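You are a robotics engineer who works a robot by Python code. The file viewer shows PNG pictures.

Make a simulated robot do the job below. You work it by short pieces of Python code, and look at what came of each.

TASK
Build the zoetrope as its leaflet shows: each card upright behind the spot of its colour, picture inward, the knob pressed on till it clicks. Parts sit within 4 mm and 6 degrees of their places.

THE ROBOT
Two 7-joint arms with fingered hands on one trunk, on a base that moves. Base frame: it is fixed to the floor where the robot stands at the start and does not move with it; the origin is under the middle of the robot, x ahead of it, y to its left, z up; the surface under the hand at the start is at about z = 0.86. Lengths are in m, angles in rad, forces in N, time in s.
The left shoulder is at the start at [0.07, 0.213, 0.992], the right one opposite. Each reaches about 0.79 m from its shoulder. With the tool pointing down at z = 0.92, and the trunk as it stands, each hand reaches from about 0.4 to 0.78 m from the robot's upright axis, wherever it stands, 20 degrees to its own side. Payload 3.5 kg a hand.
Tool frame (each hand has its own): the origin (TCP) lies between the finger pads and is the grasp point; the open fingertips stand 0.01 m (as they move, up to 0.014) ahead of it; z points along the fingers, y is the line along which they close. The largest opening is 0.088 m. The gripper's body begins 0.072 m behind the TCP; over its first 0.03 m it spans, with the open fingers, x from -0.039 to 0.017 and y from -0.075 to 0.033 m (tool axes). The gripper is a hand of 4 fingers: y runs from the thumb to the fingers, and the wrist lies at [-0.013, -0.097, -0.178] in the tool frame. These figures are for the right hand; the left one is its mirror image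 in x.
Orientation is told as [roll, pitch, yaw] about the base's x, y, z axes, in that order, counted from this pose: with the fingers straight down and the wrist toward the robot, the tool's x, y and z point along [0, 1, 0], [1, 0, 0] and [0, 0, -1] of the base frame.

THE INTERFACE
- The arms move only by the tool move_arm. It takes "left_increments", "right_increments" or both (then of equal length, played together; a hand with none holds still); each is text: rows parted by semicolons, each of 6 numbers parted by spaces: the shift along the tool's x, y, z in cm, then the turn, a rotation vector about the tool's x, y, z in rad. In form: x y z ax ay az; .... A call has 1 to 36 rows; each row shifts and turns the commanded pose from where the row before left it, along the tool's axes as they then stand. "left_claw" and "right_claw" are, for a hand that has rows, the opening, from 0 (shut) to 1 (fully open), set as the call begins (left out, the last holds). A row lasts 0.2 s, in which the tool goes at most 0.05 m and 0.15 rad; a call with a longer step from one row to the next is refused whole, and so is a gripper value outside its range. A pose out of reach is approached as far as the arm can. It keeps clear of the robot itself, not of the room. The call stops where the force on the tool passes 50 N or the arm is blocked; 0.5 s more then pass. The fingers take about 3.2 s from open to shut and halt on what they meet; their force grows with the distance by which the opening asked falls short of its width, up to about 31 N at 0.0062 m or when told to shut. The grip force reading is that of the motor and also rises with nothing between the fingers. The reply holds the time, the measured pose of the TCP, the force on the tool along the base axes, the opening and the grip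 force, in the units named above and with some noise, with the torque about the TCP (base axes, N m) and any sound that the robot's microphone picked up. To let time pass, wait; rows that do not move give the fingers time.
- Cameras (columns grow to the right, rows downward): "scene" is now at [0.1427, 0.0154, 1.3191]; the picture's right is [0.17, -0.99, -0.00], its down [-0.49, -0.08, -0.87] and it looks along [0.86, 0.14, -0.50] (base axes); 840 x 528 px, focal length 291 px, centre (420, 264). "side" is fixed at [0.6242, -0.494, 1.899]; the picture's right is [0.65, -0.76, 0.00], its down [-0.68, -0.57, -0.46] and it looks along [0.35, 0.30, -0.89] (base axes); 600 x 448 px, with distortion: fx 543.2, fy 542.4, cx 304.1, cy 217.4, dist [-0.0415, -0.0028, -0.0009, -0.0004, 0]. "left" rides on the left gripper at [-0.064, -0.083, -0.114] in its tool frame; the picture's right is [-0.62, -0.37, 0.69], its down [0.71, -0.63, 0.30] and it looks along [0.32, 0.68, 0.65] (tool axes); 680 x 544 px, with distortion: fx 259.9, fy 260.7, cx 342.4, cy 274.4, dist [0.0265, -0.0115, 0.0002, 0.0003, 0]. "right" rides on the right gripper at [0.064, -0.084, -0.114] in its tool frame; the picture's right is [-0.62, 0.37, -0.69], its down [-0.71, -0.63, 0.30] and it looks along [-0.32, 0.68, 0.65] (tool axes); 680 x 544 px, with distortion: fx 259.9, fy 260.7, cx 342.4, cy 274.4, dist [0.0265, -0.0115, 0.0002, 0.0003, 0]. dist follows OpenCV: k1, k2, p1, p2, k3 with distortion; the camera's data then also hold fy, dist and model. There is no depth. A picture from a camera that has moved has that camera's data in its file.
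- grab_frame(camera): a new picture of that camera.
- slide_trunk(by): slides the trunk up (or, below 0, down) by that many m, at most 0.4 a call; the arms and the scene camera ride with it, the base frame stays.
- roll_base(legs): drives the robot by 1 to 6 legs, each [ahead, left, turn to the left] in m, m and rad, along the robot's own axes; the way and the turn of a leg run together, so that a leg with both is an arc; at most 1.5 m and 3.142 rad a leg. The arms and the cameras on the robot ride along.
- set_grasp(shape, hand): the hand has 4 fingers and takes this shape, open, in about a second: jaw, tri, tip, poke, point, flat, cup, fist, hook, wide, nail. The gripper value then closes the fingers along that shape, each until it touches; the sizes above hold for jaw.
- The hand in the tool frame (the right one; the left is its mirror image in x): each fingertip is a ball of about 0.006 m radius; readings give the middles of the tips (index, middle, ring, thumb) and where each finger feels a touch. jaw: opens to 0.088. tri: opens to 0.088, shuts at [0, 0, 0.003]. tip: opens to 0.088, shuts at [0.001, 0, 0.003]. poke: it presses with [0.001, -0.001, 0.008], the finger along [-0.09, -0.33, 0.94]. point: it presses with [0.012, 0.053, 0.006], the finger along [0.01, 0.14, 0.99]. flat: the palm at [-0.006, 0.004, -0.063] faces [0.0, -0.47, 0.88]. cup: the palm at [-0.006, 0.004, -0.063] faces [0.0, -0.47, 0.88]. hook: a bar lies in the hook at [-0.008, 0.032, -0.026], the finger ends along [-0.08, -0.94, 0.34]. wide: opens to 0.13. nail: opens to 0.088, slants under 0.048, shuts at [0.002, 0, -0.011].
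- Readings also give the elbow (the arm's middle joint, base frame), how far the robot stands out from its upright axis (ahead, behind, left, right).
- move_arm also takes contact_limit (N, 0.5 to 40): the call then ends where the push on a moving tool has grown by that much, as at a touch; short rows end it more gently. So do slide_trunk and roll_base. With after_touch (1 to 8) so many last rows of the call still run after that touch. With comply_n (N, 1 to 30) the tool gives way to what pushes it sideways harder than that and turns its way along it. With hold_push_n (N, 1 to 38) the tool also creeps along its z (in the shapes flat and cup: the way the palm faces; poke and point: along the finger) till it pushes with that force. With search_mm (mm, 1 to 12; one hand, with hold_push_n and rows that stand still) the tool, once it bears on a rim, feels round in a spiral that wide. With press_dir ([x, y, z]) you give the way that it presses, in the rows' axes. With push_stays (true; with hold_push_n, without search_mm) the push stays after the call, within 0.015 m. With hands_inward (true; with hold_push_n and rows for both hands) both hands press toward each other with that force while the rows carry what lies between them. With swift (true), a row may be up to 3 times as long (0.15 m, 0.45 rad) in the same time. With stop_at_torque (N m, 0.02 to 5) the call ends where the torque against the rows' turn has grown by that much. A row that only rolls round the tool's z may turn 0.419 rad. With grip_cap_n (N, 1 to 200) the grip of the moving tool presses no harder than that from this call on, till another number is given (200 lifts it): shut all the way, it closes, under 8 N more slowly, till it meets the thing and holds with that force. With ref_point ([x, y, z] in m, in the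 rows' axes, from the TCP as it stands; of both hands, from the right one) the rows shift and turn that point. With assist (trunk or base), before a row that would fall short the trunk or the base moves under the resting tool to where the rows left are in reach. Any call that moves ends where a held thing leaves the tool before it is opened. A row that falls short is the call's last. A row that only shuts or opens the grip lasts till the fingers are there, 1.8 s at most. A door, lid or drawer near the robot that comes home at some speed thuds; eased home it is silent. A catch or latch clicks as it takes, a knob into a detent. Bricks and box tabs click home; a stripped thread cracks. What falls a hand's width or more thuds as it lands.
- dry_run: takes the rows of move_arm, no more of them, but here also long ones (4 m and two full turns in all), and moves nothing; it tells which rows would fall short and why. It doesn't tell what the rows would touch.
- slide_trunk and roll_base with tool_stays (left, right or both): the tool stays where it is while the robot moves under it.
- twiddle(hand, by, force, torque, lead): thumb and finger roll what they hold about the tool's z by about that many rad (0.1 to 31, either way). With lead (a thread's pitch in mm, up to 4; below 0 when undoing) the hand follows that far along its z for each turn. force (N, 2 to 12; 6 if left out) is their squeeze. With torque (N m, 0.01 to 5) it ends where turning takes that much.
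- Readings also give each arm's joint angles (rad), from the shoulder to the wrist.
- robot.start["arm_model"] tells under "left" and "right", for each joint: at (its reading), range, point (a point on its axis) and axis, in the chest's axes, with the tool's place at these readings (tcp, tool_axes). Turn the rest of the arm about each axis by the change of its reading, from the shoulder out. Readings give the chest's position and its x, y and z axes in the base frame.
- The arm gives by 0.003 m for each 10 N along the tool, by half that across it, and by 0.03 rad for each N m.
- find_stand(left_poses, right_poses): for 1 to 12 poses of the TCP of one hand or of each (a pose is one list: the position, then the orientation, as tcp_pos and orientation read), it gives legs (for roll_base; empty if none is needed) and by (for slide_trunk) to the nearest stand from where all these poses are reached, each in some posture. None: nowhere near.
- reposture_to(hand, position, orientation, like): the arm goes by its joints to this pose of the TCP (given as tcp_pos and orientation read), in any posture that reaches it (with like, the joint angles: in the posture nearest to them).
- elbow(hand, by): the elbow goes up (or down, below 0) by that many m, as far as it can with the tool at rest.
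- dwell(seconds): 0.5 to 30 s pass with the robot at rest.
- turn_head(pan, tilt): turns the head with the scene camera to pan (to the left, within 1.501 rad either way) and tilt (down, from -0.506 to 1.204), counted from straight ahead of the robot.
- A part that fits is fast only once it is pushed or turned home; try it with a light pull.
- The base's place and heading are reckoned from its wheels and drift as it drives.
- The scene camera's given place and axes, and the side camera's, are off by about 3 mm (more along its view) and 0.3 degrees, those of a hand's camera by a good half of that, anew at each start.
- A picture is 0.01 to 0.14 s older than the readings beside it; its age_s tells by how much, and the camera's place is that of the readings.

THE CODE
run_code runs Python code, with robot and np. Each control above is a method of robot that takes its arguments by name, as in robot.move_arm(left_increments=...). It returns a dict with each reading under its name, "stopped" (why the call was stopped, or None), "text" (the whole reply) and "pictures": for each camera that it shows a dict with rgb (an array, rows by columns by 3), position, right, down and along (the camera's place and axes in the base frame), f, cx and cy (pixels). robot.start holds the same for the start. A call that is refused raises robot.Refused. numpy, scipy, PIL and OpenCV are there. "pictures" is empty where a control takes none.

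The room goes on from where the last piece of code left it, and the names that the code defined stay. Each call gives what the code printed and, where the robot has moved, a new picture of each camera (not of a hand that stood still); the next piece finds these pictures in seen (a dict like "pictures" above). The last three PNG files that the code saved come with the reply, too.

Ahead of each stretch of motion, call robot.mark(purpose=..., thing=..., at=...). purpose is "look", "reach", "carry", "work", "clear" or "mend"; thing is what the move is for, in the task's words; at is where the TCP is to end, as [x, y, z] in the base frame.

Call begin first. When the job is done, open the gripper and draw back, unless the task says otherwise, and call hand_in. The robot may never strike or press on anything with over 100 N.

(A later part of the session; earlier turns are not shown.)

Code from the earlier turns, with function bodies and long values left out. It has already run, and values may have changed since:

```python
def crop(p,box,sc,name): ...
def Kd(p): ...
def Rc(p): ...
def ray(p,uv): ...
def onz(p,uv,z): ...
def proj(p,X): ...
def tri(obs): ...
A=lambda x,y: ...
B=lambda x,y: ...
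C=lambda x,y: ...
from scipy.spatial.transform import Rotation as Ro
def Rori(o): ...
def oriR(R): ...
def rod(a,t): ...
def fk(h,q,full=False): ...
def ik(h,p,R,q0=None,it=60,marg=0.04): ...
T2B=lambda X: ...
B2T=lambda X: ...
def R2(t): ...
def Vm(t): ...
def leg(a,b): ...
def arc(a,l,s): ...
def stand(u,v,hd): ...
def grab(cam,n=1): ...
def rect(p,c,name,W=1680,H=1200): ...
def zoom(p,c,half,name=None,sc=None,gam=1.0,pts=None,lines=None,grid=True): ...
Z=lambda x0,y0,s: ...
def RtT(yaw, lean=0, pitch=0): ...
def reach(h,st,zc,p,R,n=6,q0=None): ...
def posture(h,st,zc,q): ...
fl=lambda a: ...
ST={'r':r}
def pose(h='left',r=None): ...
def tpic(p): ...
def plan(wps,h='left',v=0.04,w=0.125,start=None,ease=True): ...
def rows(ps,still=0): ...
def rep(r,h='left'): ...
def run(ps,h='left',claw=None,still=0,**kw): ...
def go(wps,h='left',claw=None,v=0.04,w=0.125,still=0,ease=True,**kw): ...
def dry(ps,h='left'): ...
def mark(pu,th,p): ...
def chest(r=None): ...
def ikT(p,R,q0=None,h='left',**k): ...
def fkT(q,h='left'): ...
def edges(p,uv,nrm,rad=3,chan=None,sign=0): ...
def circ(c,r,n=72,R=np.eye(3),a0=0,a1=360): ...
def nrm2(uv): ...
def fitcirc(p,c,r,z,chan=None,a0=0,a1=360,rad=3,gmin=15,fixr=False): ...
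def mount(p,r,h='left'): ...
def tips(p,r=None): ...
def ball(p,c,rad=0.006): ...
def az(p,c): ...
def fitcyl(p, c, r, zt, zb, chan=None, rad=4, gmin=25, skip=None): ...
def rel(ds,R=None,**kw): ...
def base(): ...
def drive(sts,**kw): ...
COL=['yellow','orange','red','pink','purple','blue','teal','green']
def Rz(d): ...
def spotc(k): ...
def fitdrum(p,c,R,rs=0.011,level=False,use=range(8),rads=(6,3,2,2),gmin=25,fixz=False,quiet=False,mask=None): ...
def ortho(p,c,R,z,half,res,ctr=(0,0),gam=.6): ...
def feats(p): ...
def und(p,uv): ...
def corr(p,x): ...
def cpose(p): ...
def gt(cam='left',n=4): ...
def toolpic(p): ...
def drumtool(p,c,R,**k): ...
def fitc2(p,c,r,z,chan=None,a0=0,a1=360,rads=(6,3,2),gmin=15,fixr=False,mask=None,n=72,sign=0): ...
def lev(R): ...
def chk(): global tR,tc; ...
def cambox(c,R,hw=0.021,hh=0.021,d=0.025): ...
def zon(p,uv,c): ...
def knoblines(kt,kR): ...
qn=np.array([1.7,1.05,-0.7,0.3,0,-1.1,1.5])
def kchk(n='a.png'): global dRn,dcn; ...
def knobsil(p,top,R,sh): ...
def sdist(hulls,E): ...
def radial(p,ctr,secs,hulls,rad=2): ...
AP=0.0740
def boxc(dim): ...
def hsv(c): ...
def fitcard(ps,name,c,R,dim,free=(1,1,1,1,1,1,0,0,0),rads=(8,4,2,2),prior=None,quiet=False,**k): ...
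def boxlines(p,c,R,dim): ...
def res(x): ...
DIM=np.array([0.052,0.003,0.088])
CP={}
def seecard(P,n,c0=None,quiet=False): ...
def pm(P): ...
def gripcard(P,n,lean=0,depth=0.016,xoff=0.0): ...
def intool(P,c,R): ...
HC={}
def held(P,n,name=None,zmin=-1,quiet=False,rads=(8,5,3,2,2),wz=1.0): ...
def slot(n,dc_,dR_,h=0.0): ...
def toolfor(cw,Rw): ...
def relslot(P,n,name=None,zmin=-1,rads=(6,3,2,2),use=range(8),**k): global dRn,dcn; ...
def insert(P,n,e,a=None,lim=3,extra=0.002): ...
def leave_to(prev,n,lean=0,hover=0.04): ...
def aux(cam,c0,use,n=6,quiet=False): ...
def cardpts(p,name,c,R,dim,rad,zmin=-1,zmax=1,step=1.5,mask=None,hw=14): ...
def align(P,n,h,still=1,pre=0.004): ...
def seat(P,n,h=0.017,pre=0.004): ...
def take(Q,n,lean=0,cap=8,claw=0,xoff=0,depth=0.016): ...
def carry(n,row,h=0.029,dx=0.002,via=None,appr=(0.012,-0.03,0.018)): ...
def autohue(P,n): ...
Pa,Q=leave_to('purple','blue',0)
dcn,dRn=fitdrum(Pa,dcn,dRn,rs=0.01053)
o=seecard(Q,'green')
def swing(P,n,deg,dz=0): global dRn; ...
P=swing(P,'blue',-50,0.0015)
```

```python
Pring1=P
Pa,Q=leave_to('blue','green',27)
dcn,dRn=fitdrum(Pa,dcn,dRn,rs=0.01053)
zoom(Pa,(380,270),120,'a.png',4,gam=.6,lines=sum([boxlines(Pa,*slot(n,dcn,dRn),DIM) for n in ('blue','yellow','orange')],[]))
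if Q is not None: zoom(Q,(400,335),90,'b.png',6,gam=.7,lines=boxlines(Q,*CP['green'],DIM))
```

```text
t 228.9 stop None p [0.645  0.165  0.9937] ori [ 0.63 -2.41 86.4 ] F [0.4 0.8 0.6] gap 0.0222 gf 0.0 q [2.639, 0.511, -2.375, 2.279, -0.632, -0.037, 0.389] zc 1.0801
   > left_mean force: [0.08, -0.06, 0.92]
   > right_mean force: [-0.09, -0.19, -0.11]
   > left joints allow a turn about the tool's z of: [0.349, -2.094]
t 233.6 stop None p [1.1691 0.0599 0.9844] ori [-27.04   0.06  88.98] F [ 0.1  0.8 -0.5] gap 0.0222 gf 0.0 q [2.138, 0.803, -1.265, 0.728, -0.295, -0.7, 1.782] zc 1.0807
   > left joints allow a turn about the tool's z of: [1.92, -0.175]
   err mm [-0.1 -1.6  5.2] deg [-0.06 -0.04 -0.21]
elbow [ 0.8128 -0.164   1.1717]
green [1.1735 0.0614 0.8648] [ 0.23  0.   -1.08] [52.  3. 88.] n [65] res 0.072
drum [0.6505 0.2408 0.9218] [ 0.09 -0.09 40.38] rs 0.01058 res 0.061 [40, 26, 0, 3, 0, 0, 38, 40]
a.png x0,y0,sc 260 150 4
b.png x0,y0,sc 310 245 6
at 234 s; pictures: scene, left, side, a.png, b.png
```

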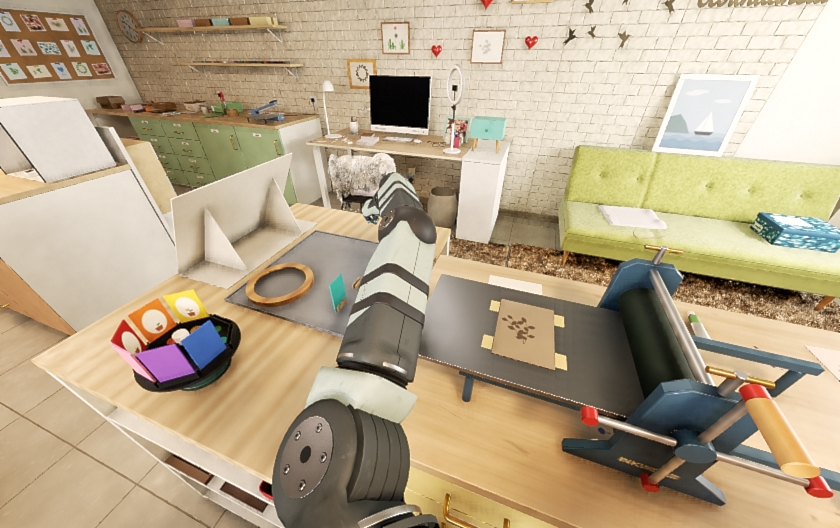

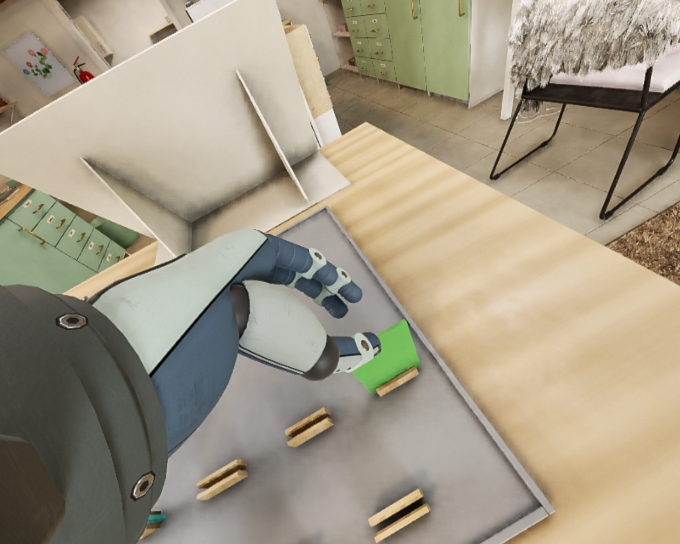

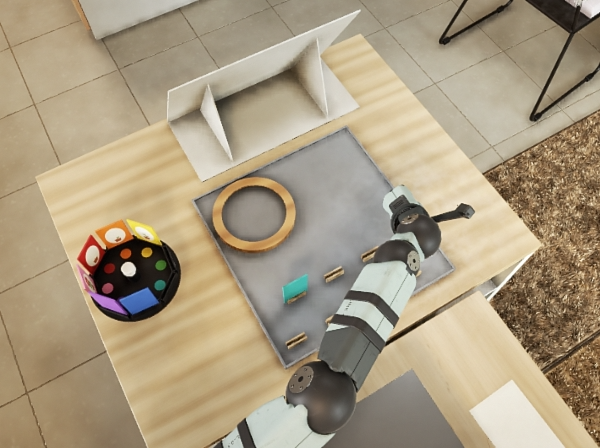

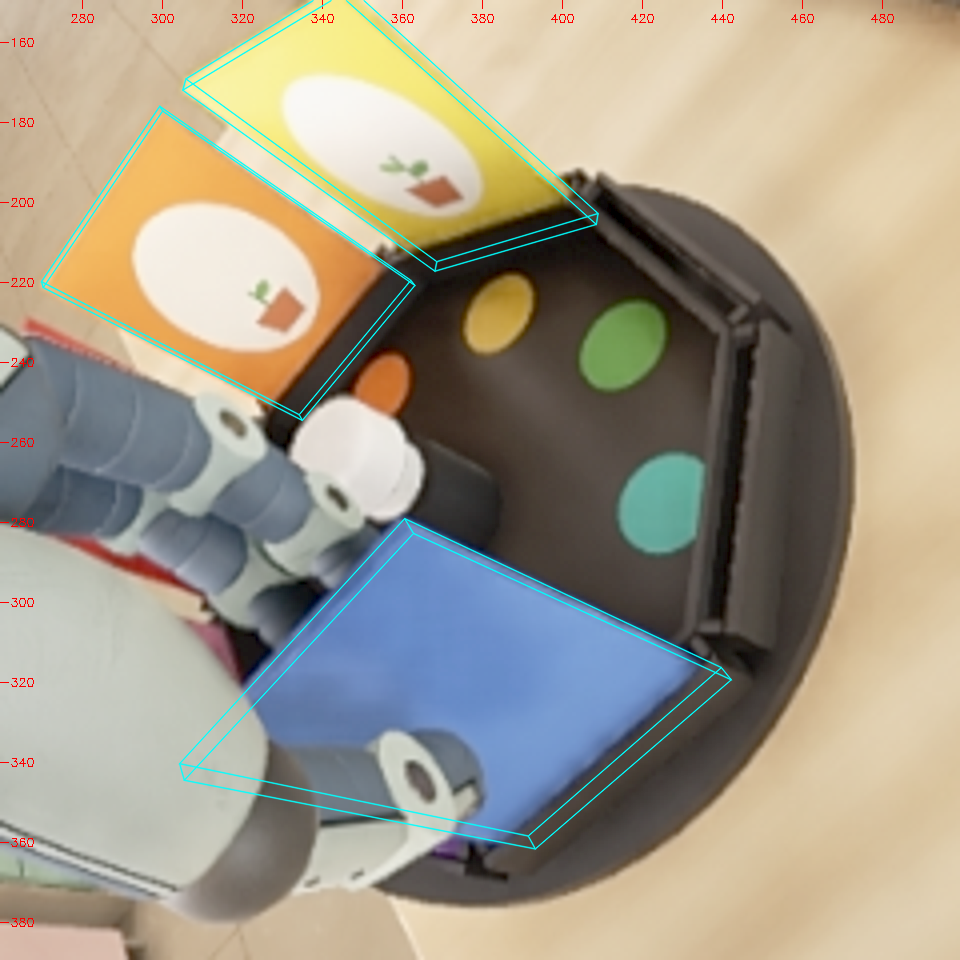

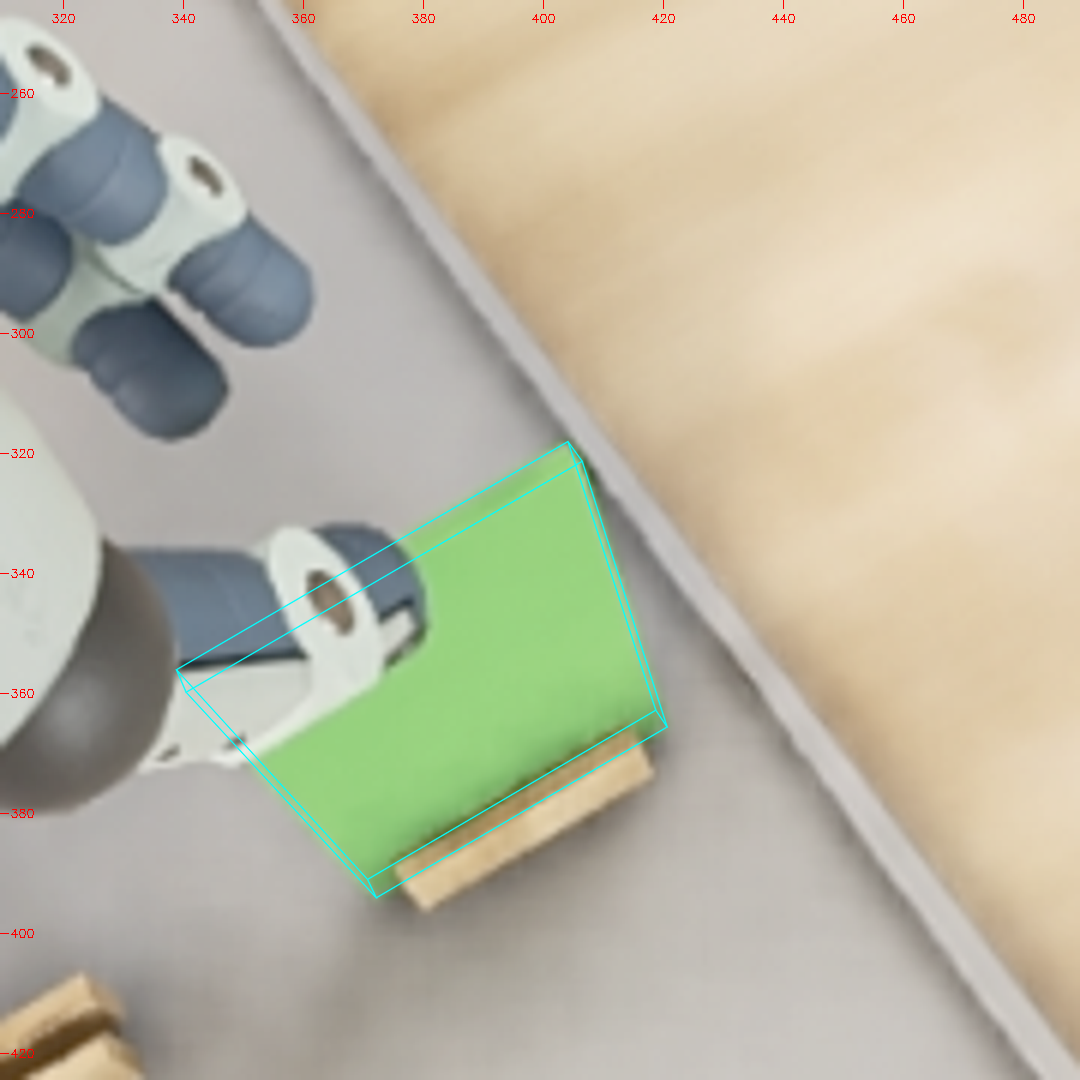

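```python
r=take(Q,'green',27)
dcn=np.array([0.6492,0.2398,0.9225])
P=carry('green',1,dx=-0.005,appr=(-0.012,-0.03,0.018))
autohue(P,'green');e,a=relslot(P,'green','a.png')
```

```text
to grip [ 0.0029  0.0003 -0.0459]
t 234.8 stop None p [1.1722 0.0615 0.9356] ori [-27.04   0.06  89.04] F [-0.   0.4 -0.2] gap 0.0222 gf 0.1 q [2.018, 0.834, -1.168, 0.731, -0.253, -0.63, 1.805] zc 1.0807
   > left joints allow a turn about the tool's z of: [1.92, -0.175]
   err mm [ 0.1 -0.1 -3.8] deg [-0.06 -0.04  0.12]
green [1.1728 0.0607 0.8637] [-0.53 -0.   -0.94] [52.  3. 88.] n [92] res 0.088
left [-0.0001 -0.0004  0.0023]
t 237.7 stop None p [1.1725 0.0612 0.9361] ori [-27.04   0.06  88.98] F [-0.3  0.4 -0.1] gap 0.0 gf 8.0 q [2.018, 0.834, -1.166, 0.73, -0.251, -0.634, 1.805] zc 1.0807
   > left_mean force: [0.04, 0.12, 0.39]
   > left_touch: [[-0.0063, -0.0014, 0.0039], [0.0082, -0.0003, 0.0031], -, [-0.0001, -0.004, 0.002]]
   > right_mean force: [0.16, 0.11, 0.06]
   > left joints allow a turn about the tool's z of: [2.094, -0.175]
   err mm [0.2 0.1 0.5] deg [-0.   -0.   -0.06]
[[-0.0069, 0.0022, 0.0035], [0.0076, 0.0028, 0.003], [0.021, -0.0039, -0.055], [0.0, -0.0079, 0.0027]]
held green bottom [31.49 -0.68 65.43] grip pt [-0.09 -1.35  3.28] rot [-0.23 -0.14  1.86] n 104
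t 242.4 stop None p [0.72   0.2261 1.0224] ori [-26.93  -2.98 176.47] F [ 0.4 -0.3 -0.4] gap 0.0 gf 8.0 q [2.485, 0.688, -1.869, 1.623, -0.002, -0.991, 2.171] zc 1.0787
   > left_touch: [[-0.0069, -0.0012, 0.0031], [0.008, -0.0007, 0.0021], -, [-0.0005, -0.0041, 0.0029]]
   > left joints allow a turn about the tool's z of: [2.618, -0.698]
   err mm [-1.5 -1.5 -1.5] deg [-0.11 -0.19 -0.07]
elbow [ 0.7694 -0.1533  1.2533]
hue green 103.91754 [0.5808 0.651 ]
drum [0.6498 0.2398 0.9226] [ 0.08  0.25 40.25] rs 0.01057 res 0.074 [14, 26, 35, 18, 0, 0, 13, 7]
held green bottom [32.15 -3.12 64.38] grip pt [-0.2  -1.83  2.63] rot [1.48 0.55 1.66] n 151
card in slot frame mm [-6.14  3.12 27.98] deg [ 1.75  0.83 -0.83]
a.png x0,y0,sc 325 260 7
at 242 s; pictures: scene, left, side, a.png
```

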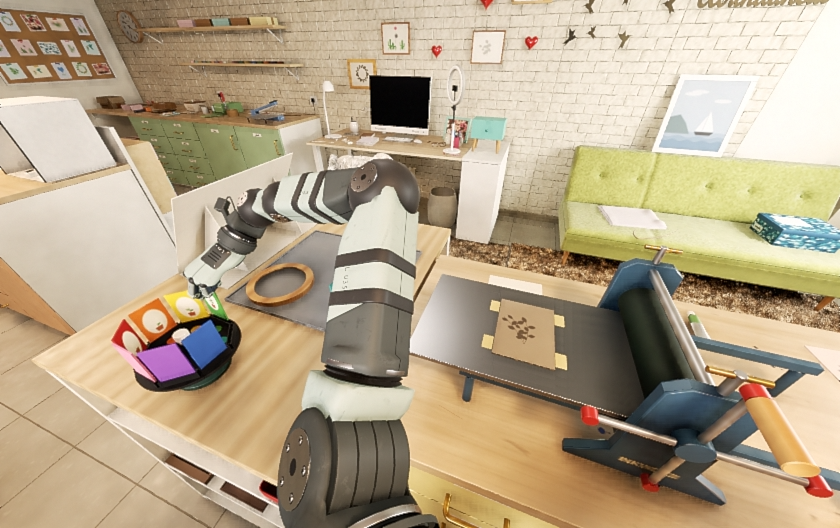

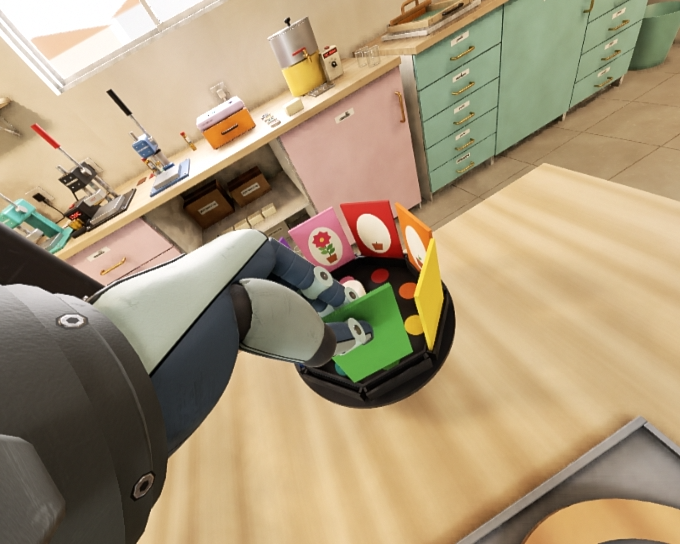

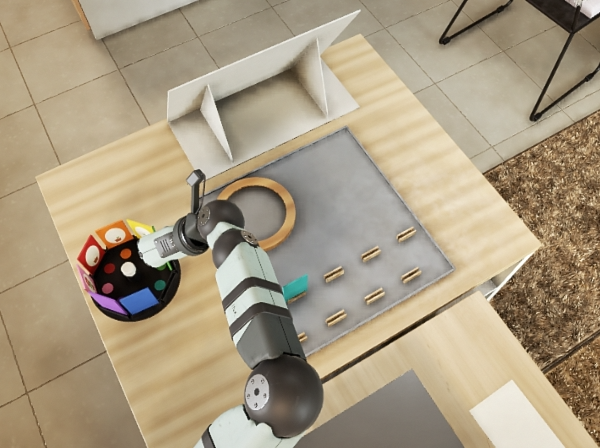

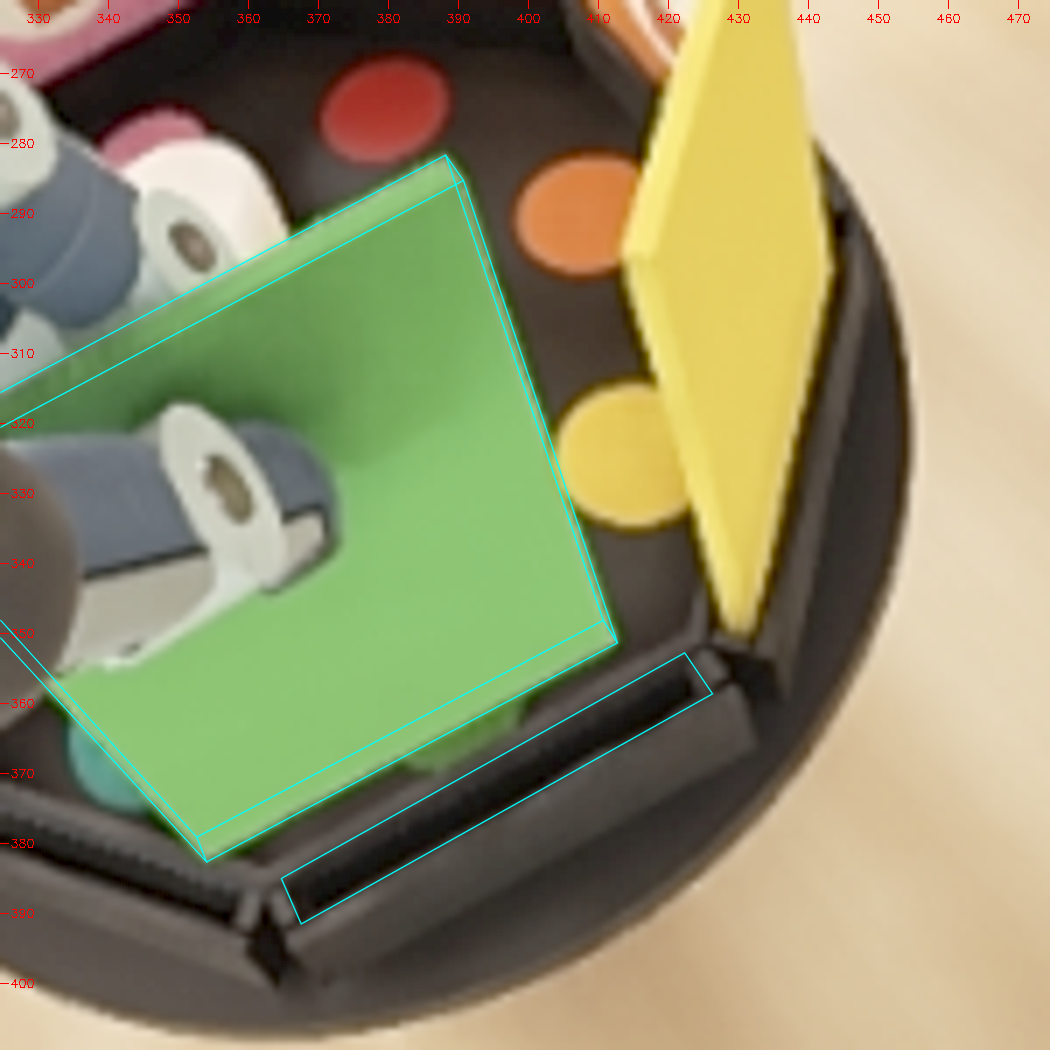

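```python
P=seat(P,'green',0.0175)
```

```text
t 243.4 stop None p [0.7236 0.2316 1.0126] ori [-27.62  -1.32 177.33] F [-0.2  0.5 -0.8] gap 0.0 gf 8.4 q [2.515, 0.709, -1.862, 1.614, 0.01, -0.967, 2.208] zc 1.0787
   > left_touch: [[-0.0067, -0.002, 0.0029], [0.0082, -0.0015, 0.0026], -, [-0.0003, -0.0059, 0.0029]]
   > left joints allow a turn about the tool's z of: [2.618, -0.698]
   err mm [ 1.  -1.1  0.8] deg [-0.01 -0.    0.12]
drum [0.6505 0.2388 0.9218] [ 0.17  0.31 40.44] rs 0.01063 res 0.078 [2, 14, 40, 18, 0, 0, 12, 11]
held green bottom [31.67 -0.2  65.05] grip pt [ 0.04 -2.19  2.95] rot [ 0.1  -0.04  4.9 ] n 155
card in slot frame mm [ 2.02  2.96 17.97] deg [ 2.59 -0.48 -2.25]
a.png x0,y0,sc 325 260 7
not inserted
at 243 s; pictures: scene, left, side, a.png
```

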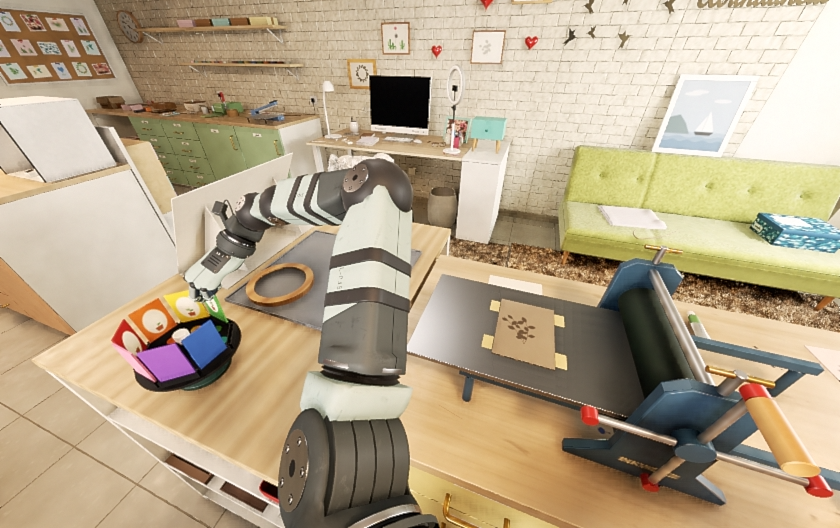

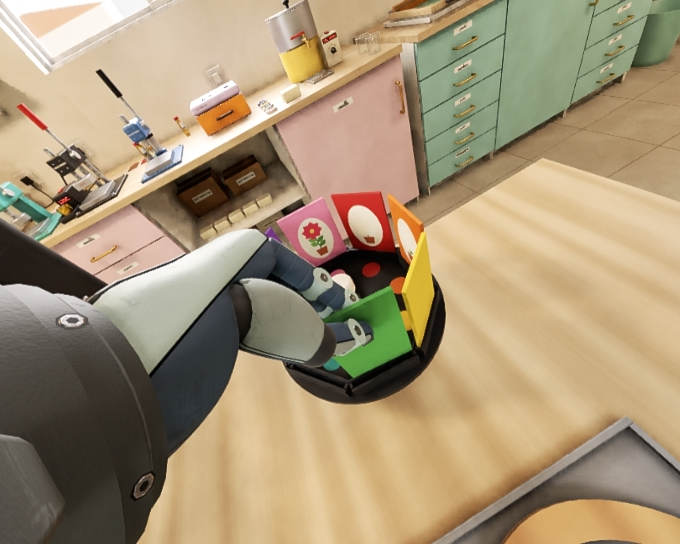

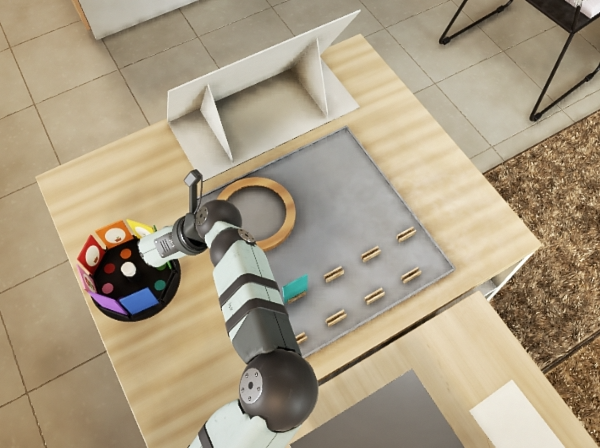

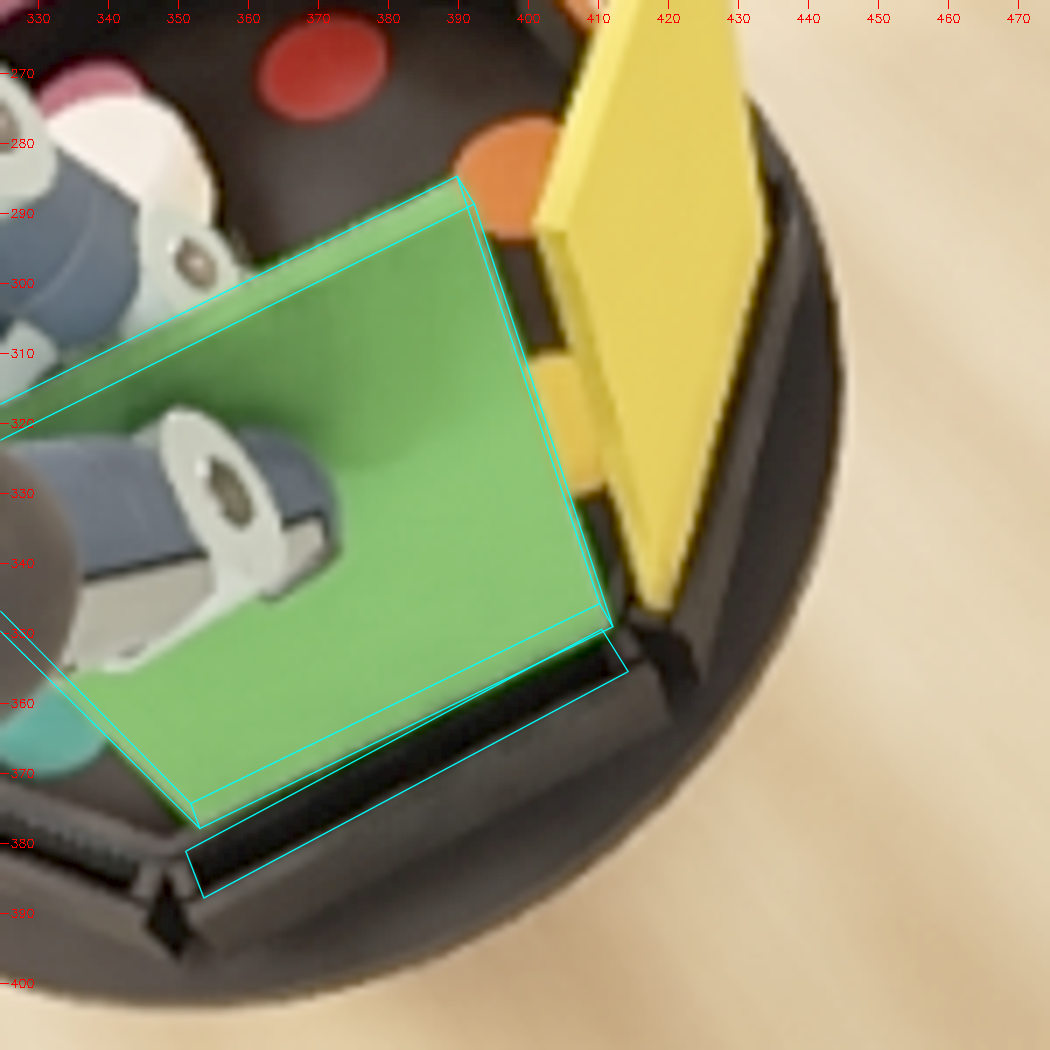

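```python
print(ST['r']['left_fingertips'])
for i in range(3):
    P=gt();e,a=relslot(P,'green','a.png' if i==2 else None)
```

```text
[[-0.0066, 0.0008, 0.0031], [0.0076, 0.0028, 0.003], [0.0215, -0.0039, -0.0551], [-0.0003, -0.0094, 0.0032]]
drum [0.6505 0.2388 0.9218] [ 0.16  0.3  40.45] rs 0.01063 res 0.064 [2, 14, 40, 18, 0, 0, 12, 11]
held green bottom [31.66 -0.21 65.03] grip pt [ 0.04 -2.19  2.94] rot [ 0.11 -0.04  4.92] n 154
card in slot frame mm [ 2.    2.96 17.94] deg [ 2.59 -0.49 -2.28]
drum [0.6505 0.2388 0.9218] [ 0.18  0.3  40.44] rs 0.01064 res 0.077 [2, 14, 40, 18, 0, 0, 12, 12]
held green bottom [31.66 -0.21 65.02] grip pt [ 0.03 -2.2   2.93] rot [ 0.11 -0.04  4.92] n 154
card in slot frame mm [ 2.03  2.94 17.99] deg [ 2.59 -0.47 -2.27]
drum [0.6505 0.2388 0.9218] [ 0.17  0.31 40.44] rs 0.01063 res 0.07 [2, 14, 40, 18, 0, 0, 12, 11]
held green bottom [31.66 -0.21 65.03] grip pt [ 0.04 -2.2   2.93] rot [ 0.11 -0.04  4.92] n 155
card in slot frame mm [ 2.02  2.95 17.99] deg [ 2.58 -0.48 -2.27]
a.png x0,y0,sc 325 260 7
at 243 s; pictures: a.png
```

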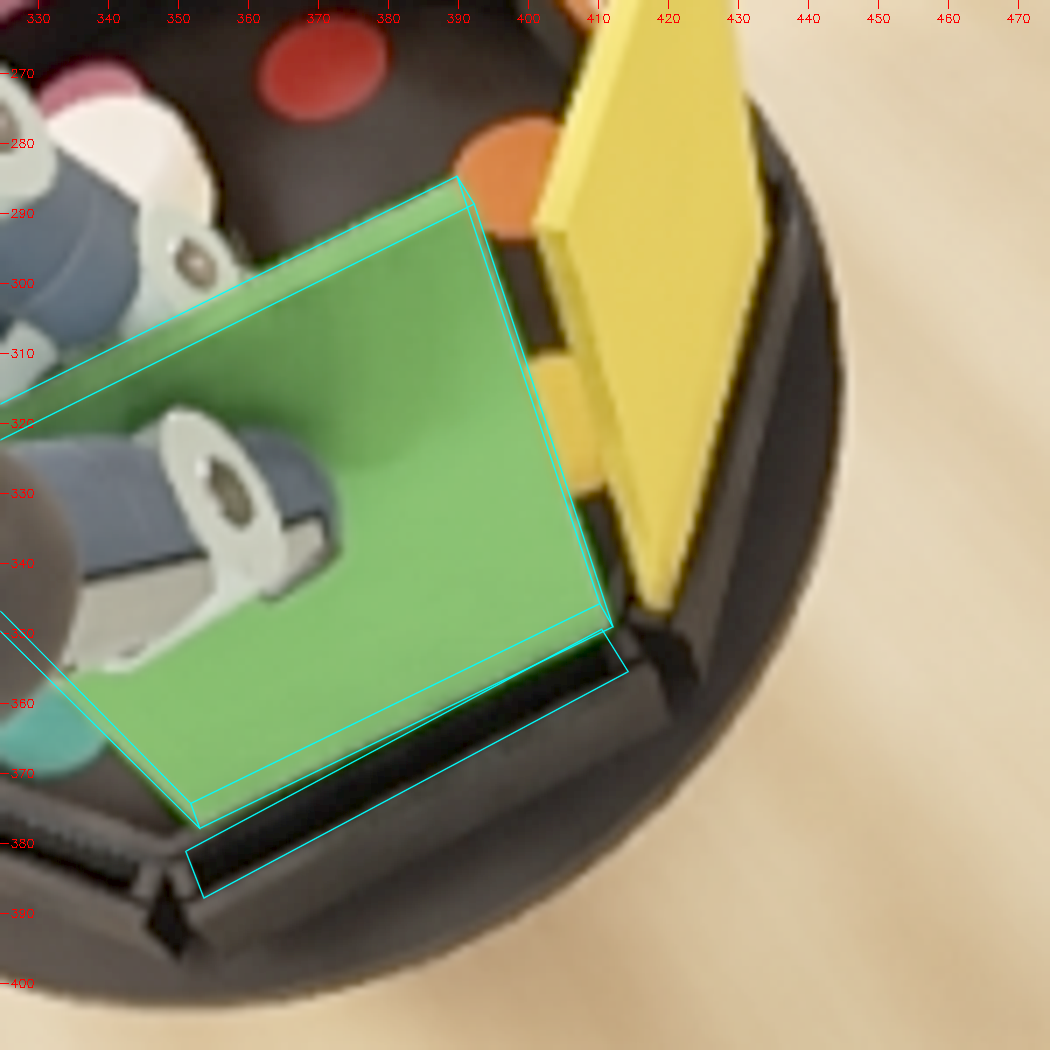

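```python
HC['y']=-0.0018
P=seat(P,'green',0.0172,pre=0.0008)
```

```text
t 244.8 stop None p [0.7221 0.2317 1.0107] ori [-26.99   1.32 179.74] F [ 0.1  0.6 -0.7] gap 0.0 gf 7.8 q [2.567, 0.705, -1.876, 1.602, 0.014, -0.993, 2.239] zc 1.0787
   > left_touch: [[-0.0075, -0.0022, 0.0038], [0.0079, -0.0013, 0.0026], -, [0.0009, -0.0048, 0.0028]]
   > left joints allow a turn about the tool's z of: [2.618, -0.524]
   err mm [-0.9 -0.1 -0.2] deg [-0.07  0.    0.05]
drum [0.6495 0.2389 0.9231] [ 0.14  0.54 40.69] rs 0.01062 res 0.06 [4, 22, 40, 24, 0, 0, 5, 5]
held green bottom [30.97 -1.25 64.55] grip pt [-0.43 -2.49  2.32] rot [ 0.93 -0.28  5.18] n 155
card in slot frame mm [ 0.35 -1.2  18.63] deg [-0.92 -0.22 -0.79]
a.png x0,y0,sc 325 260 7
t 247.2 stop None p [0.7212 0.2311 0.9923] ori [-27.16   1.38 179.68] F [ 0.7 -0.5  1.2] gap 0.0 gf 7.7 q [2.564, 0.728, -1.843, 1.62, 0.028, -0.953, 2.26] zc 1.0788
   > left_touch: [[-0.0059, -0.0024, 0.0029], [0.0082, -0.0013, 0.0021], -, [0.0003, -0.0051, 0.0016]]
   > left joints allow a turn about the tool's z of: [2.618, -0.698]
   err mm [-0.1 -0.5  1.4] deg [ 0.17 -0.06 -0.05]
drum [0.6496 0.2392 0.9221] [ 0.16  0.85 40.79] rs 0.01061 res 0.066 [6, 23, 40, 19, 0, 0, 0, 0]
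held green bottom [31.82 -1.78 64.57] grip pt [-0.05 -2.55  2.57] rot [0.72 0.13 3.9 ] n 94
card in slot frame mm [-0.57 -0.82  0.18] deg [-1.52  0.09  0.42]
b.png x0,y0,sc 325 260 7
at 247 s; pictures: scene, left, side, a.png, b.png
```

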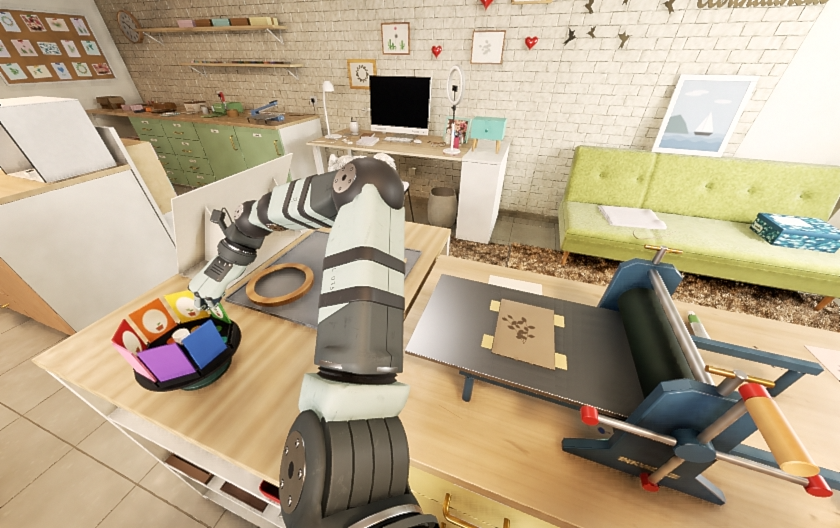

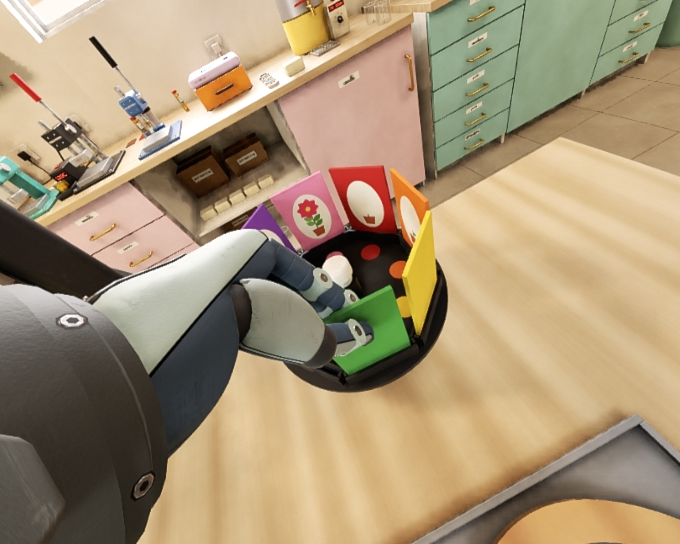

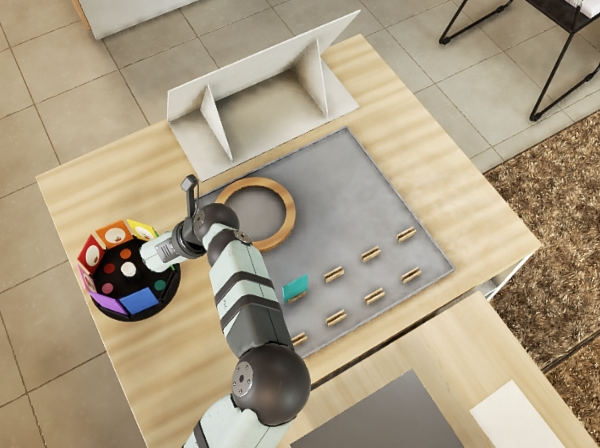

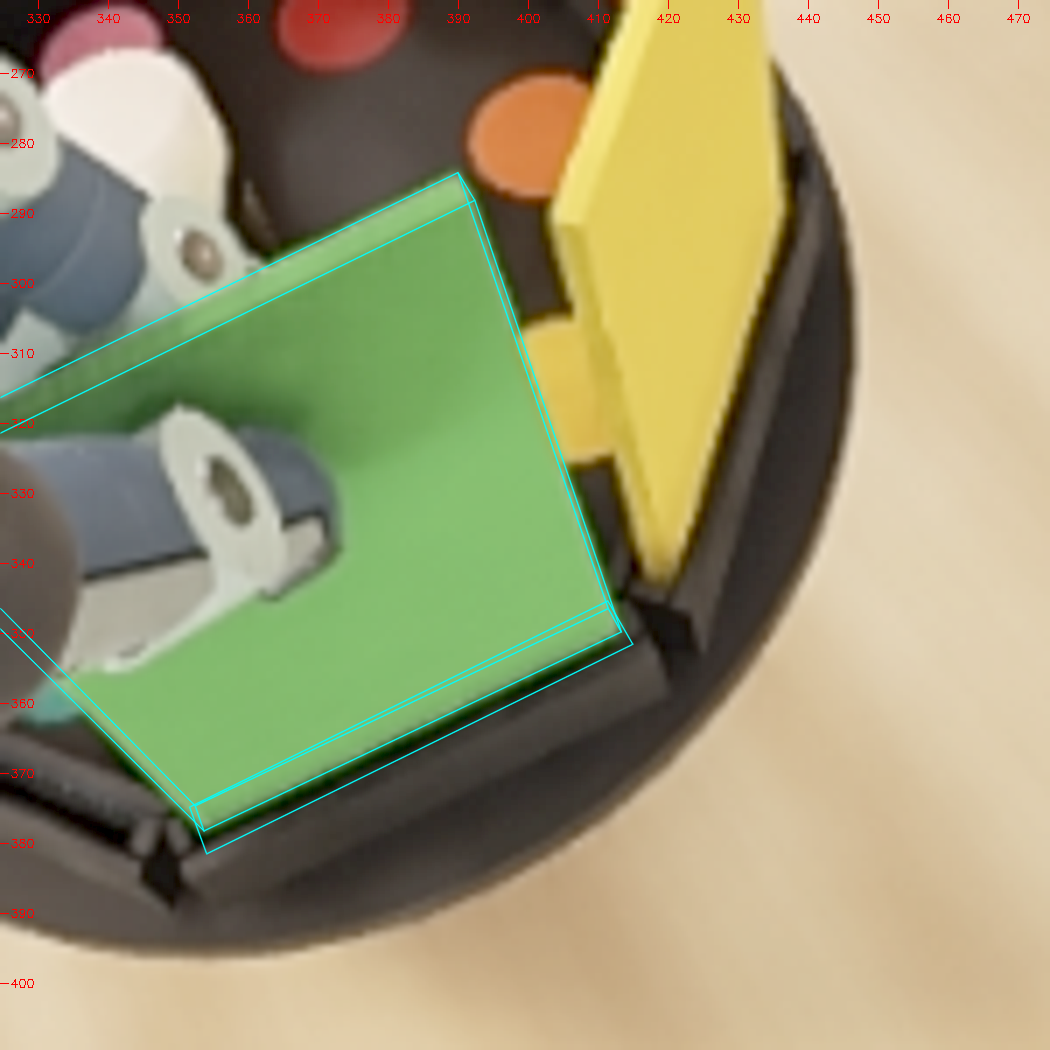

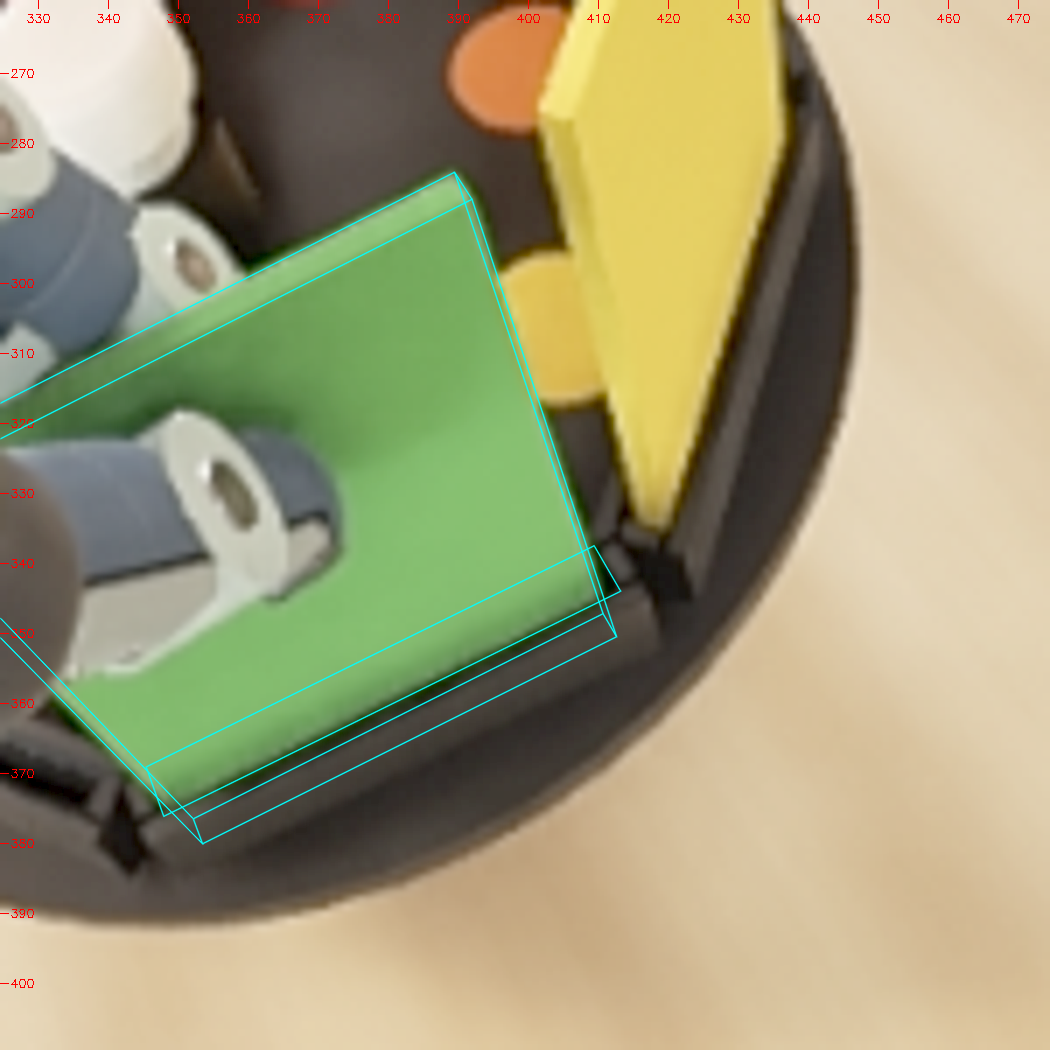

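```python
S=gt('scene');D=gt('side')
c_=slot('teal',dcn,dRn)
zoom(S,(205,300),60,'a.png',8,lines=boxlines(S,*c_,DIM)+boxlines(S,*slot('blue',dcn,dRn),DIM))
# visibility of spots for the teal card at several leans
def vis(lean):
    cw,Rw=slot('teal',dcn,lev(dRn)@dRn,0.018);yaw=90+np.degrees(np.arctan2(Rw[1,0],Rw[0,0]));Rn=RtT(yaw,lean,3);t=cw+[0,0,0.075];cam=t+Rn@[-0.064,-0.083,-0.114];out=[]
    for k in range(8):
        X=circ(spotc(k),0.0105,40)@dRn.T+dcn;ok=np.ones(len(X),bool)
        for n in COL:
            c,R=slot(n,dcn,dRn,0.018*(n=='teal'));A=(X-c)@R;B=R.T@(cam-c);s=A[:,1]/(A[:,1]-B[1]);H=A+(B-A)*s[:,None]
            ok&=~((s>0)&(s<1)&(abs(H[:,0])<0.028)&(H[:,2]<0.09)&(H[:,2]>-0.02))
        out.append(int(ok.sum()))
    return out
for l in (0,10,15,20,27):print(l,vis(l))
```

```text
a.png x0,y0,sc 145 240 8
0 [0, 33, 40, 40, 0, 0, 0, 0]
10 [0, 40, 40, 40, 0, 0, 0, 6]
15 [10, 40, 40, 40, 0, 0, 0, 13]
20 [18, 40, 40, 40, 6, 7, 0, 7]
27 [19, 40, 40, 40, 25, 6, 0, 6]
at 247 s; pictures: a.png
```

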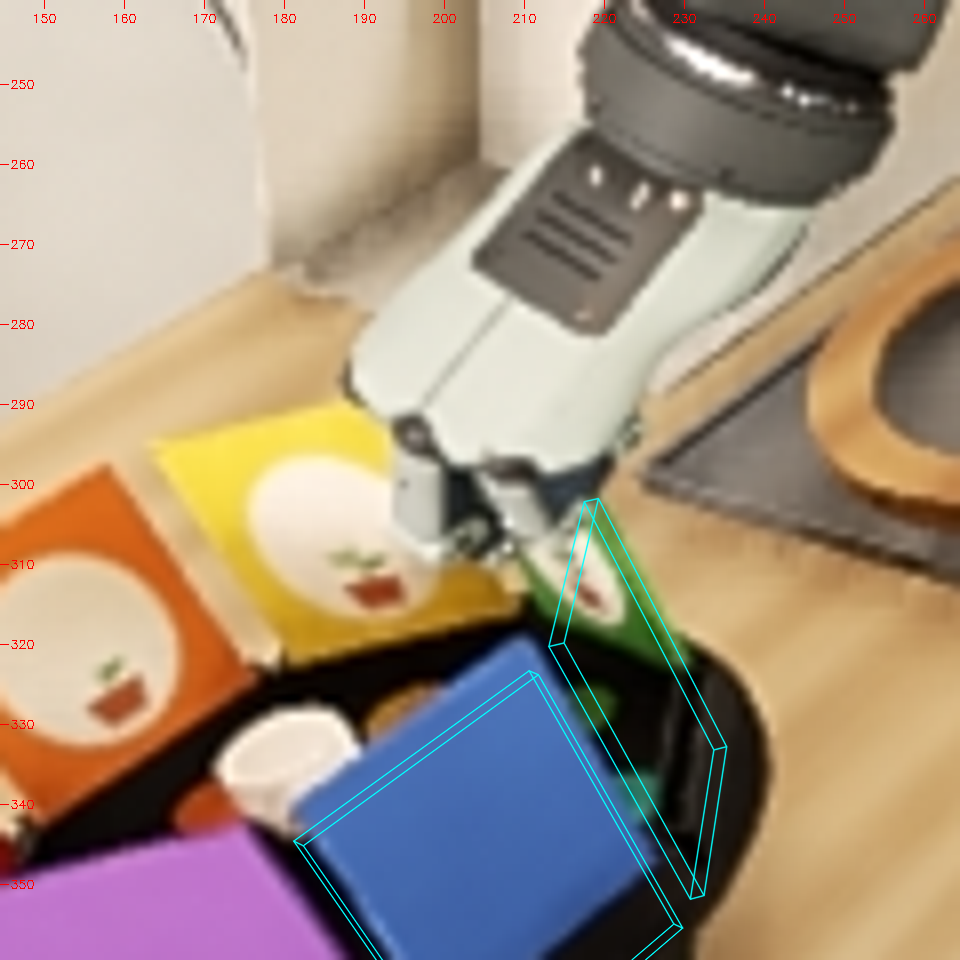

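```python
HC['y']=-0.0008
Pa,Q=leave_to('green','teal',14)
dcn,dRn=fitdrum(Pa,dcn,dRn,rs=0.01053)
zoom(Pa,(360,280),120,'a.png',4,gam=.6,lines=sum([boxlines(Pa,*slot(n,dcn,dRn),DIM) for n in ('green','yellow','orange','red','pink')],[]))
if Q is not None: zoom(Q,(400,335),90,'b.png',6,gam=.7,lines=boxlines(Q,*CP['teal'],DIM))
Qteal=Q
```

```text
t 248.8 stop None p [0.721  0.2314 0.9916] ori [-26.99   1.26 179.85] F [-0.3 -0.3  0.6] gap 0.0228 gf 0.1 q [2.564, 0.728, -1.843, 1.62, 0.028, -0.953, 2.26] zc 1.0787
   > time_s: 248.8
   > left_tcp_pos: [0.7567, -0.0276, 0.9916]
   > left_orientation: [-0.471, 0.022, 2.792]
   > left_force: [-0.4, -0.2, 0.6]
   > left_mean force: [0.0, -0.07, 0.83]
   > left_torque: [0.01, -0.01, 0.0]
   > left_finger_gap: 0.0228
   > left_grasp_force: 0.1
   > left_shape: tri
   > left_fingertips: [[-0.0068, 0.0175, 0.003], [0.0078, 0.0172, 0.0032], [0.0215, -0.0058, -0.0466], [0.0005, -0.018, 0.0025]]
   > left_joint angles: [2.564, 0.728, -1.843, 1.62, 0.028, -0.953, 2.26]
   > left_elbow: [0.6707, -0.3842, 1.2533]
   > right_tcp_pos: [0.2487, -0.9313, 1.2065]
   > right_orientation: [0.0, 0.001, -1.17]
   > right_force: [0.1, -0.1, 0.0]
   > right_mean force: [0.11, -0.07, -0.16]
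   > right_torque: [0.02, 0.0, -0.01]
   > right_finger_gap: 0.088
   > right_grasp_force: 0.0
   > right_shape: jaw
   > right_fingertips: [[0.0051, 0.0488, 0.0028], [-0.0089, 0.0495, 0.0031], [-0.0234, 0.0501, 0.0004], [-0.0002, -0.0502, 0.0015]]
   > right_joint angles: [2.962, 0.227, 0.529, 1.485, 0.787, -0.785, -0.384]
   > right_elbow: [0.021, -0.6338, 1.3596]
   > left joints allow a turn about the tool's z of: [2.618, -0.698]
   > trunk travel left (down, up): [-0.643, 0.197]
   > robot x, y, heading: [0.209, -0.3924, -1.171]
   > stands out: [0.576, 0.265, 0.737, 0.333]
   > chest position: [0.21, -0.3931, 1.0787]
   > chest axes: [[0.3913, -0.9203, -0.0015], [0.9203, 0.3913, -0.0016], [0.0021, -0.0008, 1.0]]
   > head pan, tilt: [1.15, 0.618]
t 252.6 stop None p [0.901  0.0671 0.978 ] ori [-14.09  -0.06  89.55] F [-0.   0.1  0.4] gap 0.023 gf 0.1 q [2.34, 0.283, -1.642, 2.009, -0.419, -0.216, 1.307] zc 1.0792
   > time_s: 252.6
   > left_tcp_pos: [0.8701, -0.2433, 0.978]
   > left_orientation: [-0.246, -0.001, 1.216]
   > left_force: [0.0, 0.1, 0.4]
   > left_torque: [0.01, 0.01, 0.01]
   > left_finger_gap: 0.023
   > left_grasp_force: 0.1
   > left_shape: tri
   > left_fingertips: [[-0.0068, 0.0175, 0.003], [0.0078, 0.0172, 0.0032], [0.0215, -0.0058, -0.0466], [0.0005, -0.018, 0.0025]]
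   > left_joint angles: [2.34, 0.283, -1.642, 2.009, -0.419, -0.216, 1.307]
   > left_elbow: [0.6084, -0.5129, 1.2731]
   > right_tcp_pos: [0.2487, -0.9312, 1.2066]
   > right_orientation: [-0.001, 0.001, -1.168]
   > right_force: [0.0, -0.2, -0.2]
   > right_torque: [0.03, -0.01, 0.01]
   > right_finger_gap: 0.088
   > right_grasp_force: 0.2
   > right_shape: jaw
   > right_fingertips: [[0.0051, 0.0488, 0.0028], [-0.0089, 0.0495, 0.0031], [-0.0234, 0.0501, 0.0004], [-0.0002, -0.0502, 0.0015]]
   > right_joint angles: [2.964, 0.227, 0.529, 1.489, 0.787, -0.784, -0.38]
   > right_elbow: [0.021, -0.6287, 1.362]
   > left joints allow a turn about the tool's z of: [1.92, -1.92]
   > trunk travel left (down, up): [-0.643, 0.197]
   > robot x, y, heading: [0.209, -0.3924, -1.171]
   > stands out: [0.576, 0.265, 0.702, 0.334]
   > chest position: [0.2099, -0.3937, 1.0792]
   > chest axes: [[0.3913, -0.9203, -0.002], [0.9203, 0.3913, -0.0012], [0.002, -0.0014, 1.0]]
   > head pan, tilt: [1.15, 0.618]
   err mm [-0.2 -0.9 -1.2] deg [ 0.06 -0.1  -0.03]
elbow [ 0.7466 -0.2754  1.2731]
teal [0.9067 0.0659 0.8642] [ 0.6   0.   -0.86] [52.  3. 88.] n [78] res 0.057
drum [0.6463 0.2403 0.9174] [ 1.88  2.35 41.17] rs 0.01062 res 0.094 [7, 22, 40, 14, 0, 6, 0, 0]
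a.png x0,y0,sc 240 160 4
b.png x0,y0,sc 310 245 6
at 253 s; pictures: scene, left, side, a.png, b.png
```

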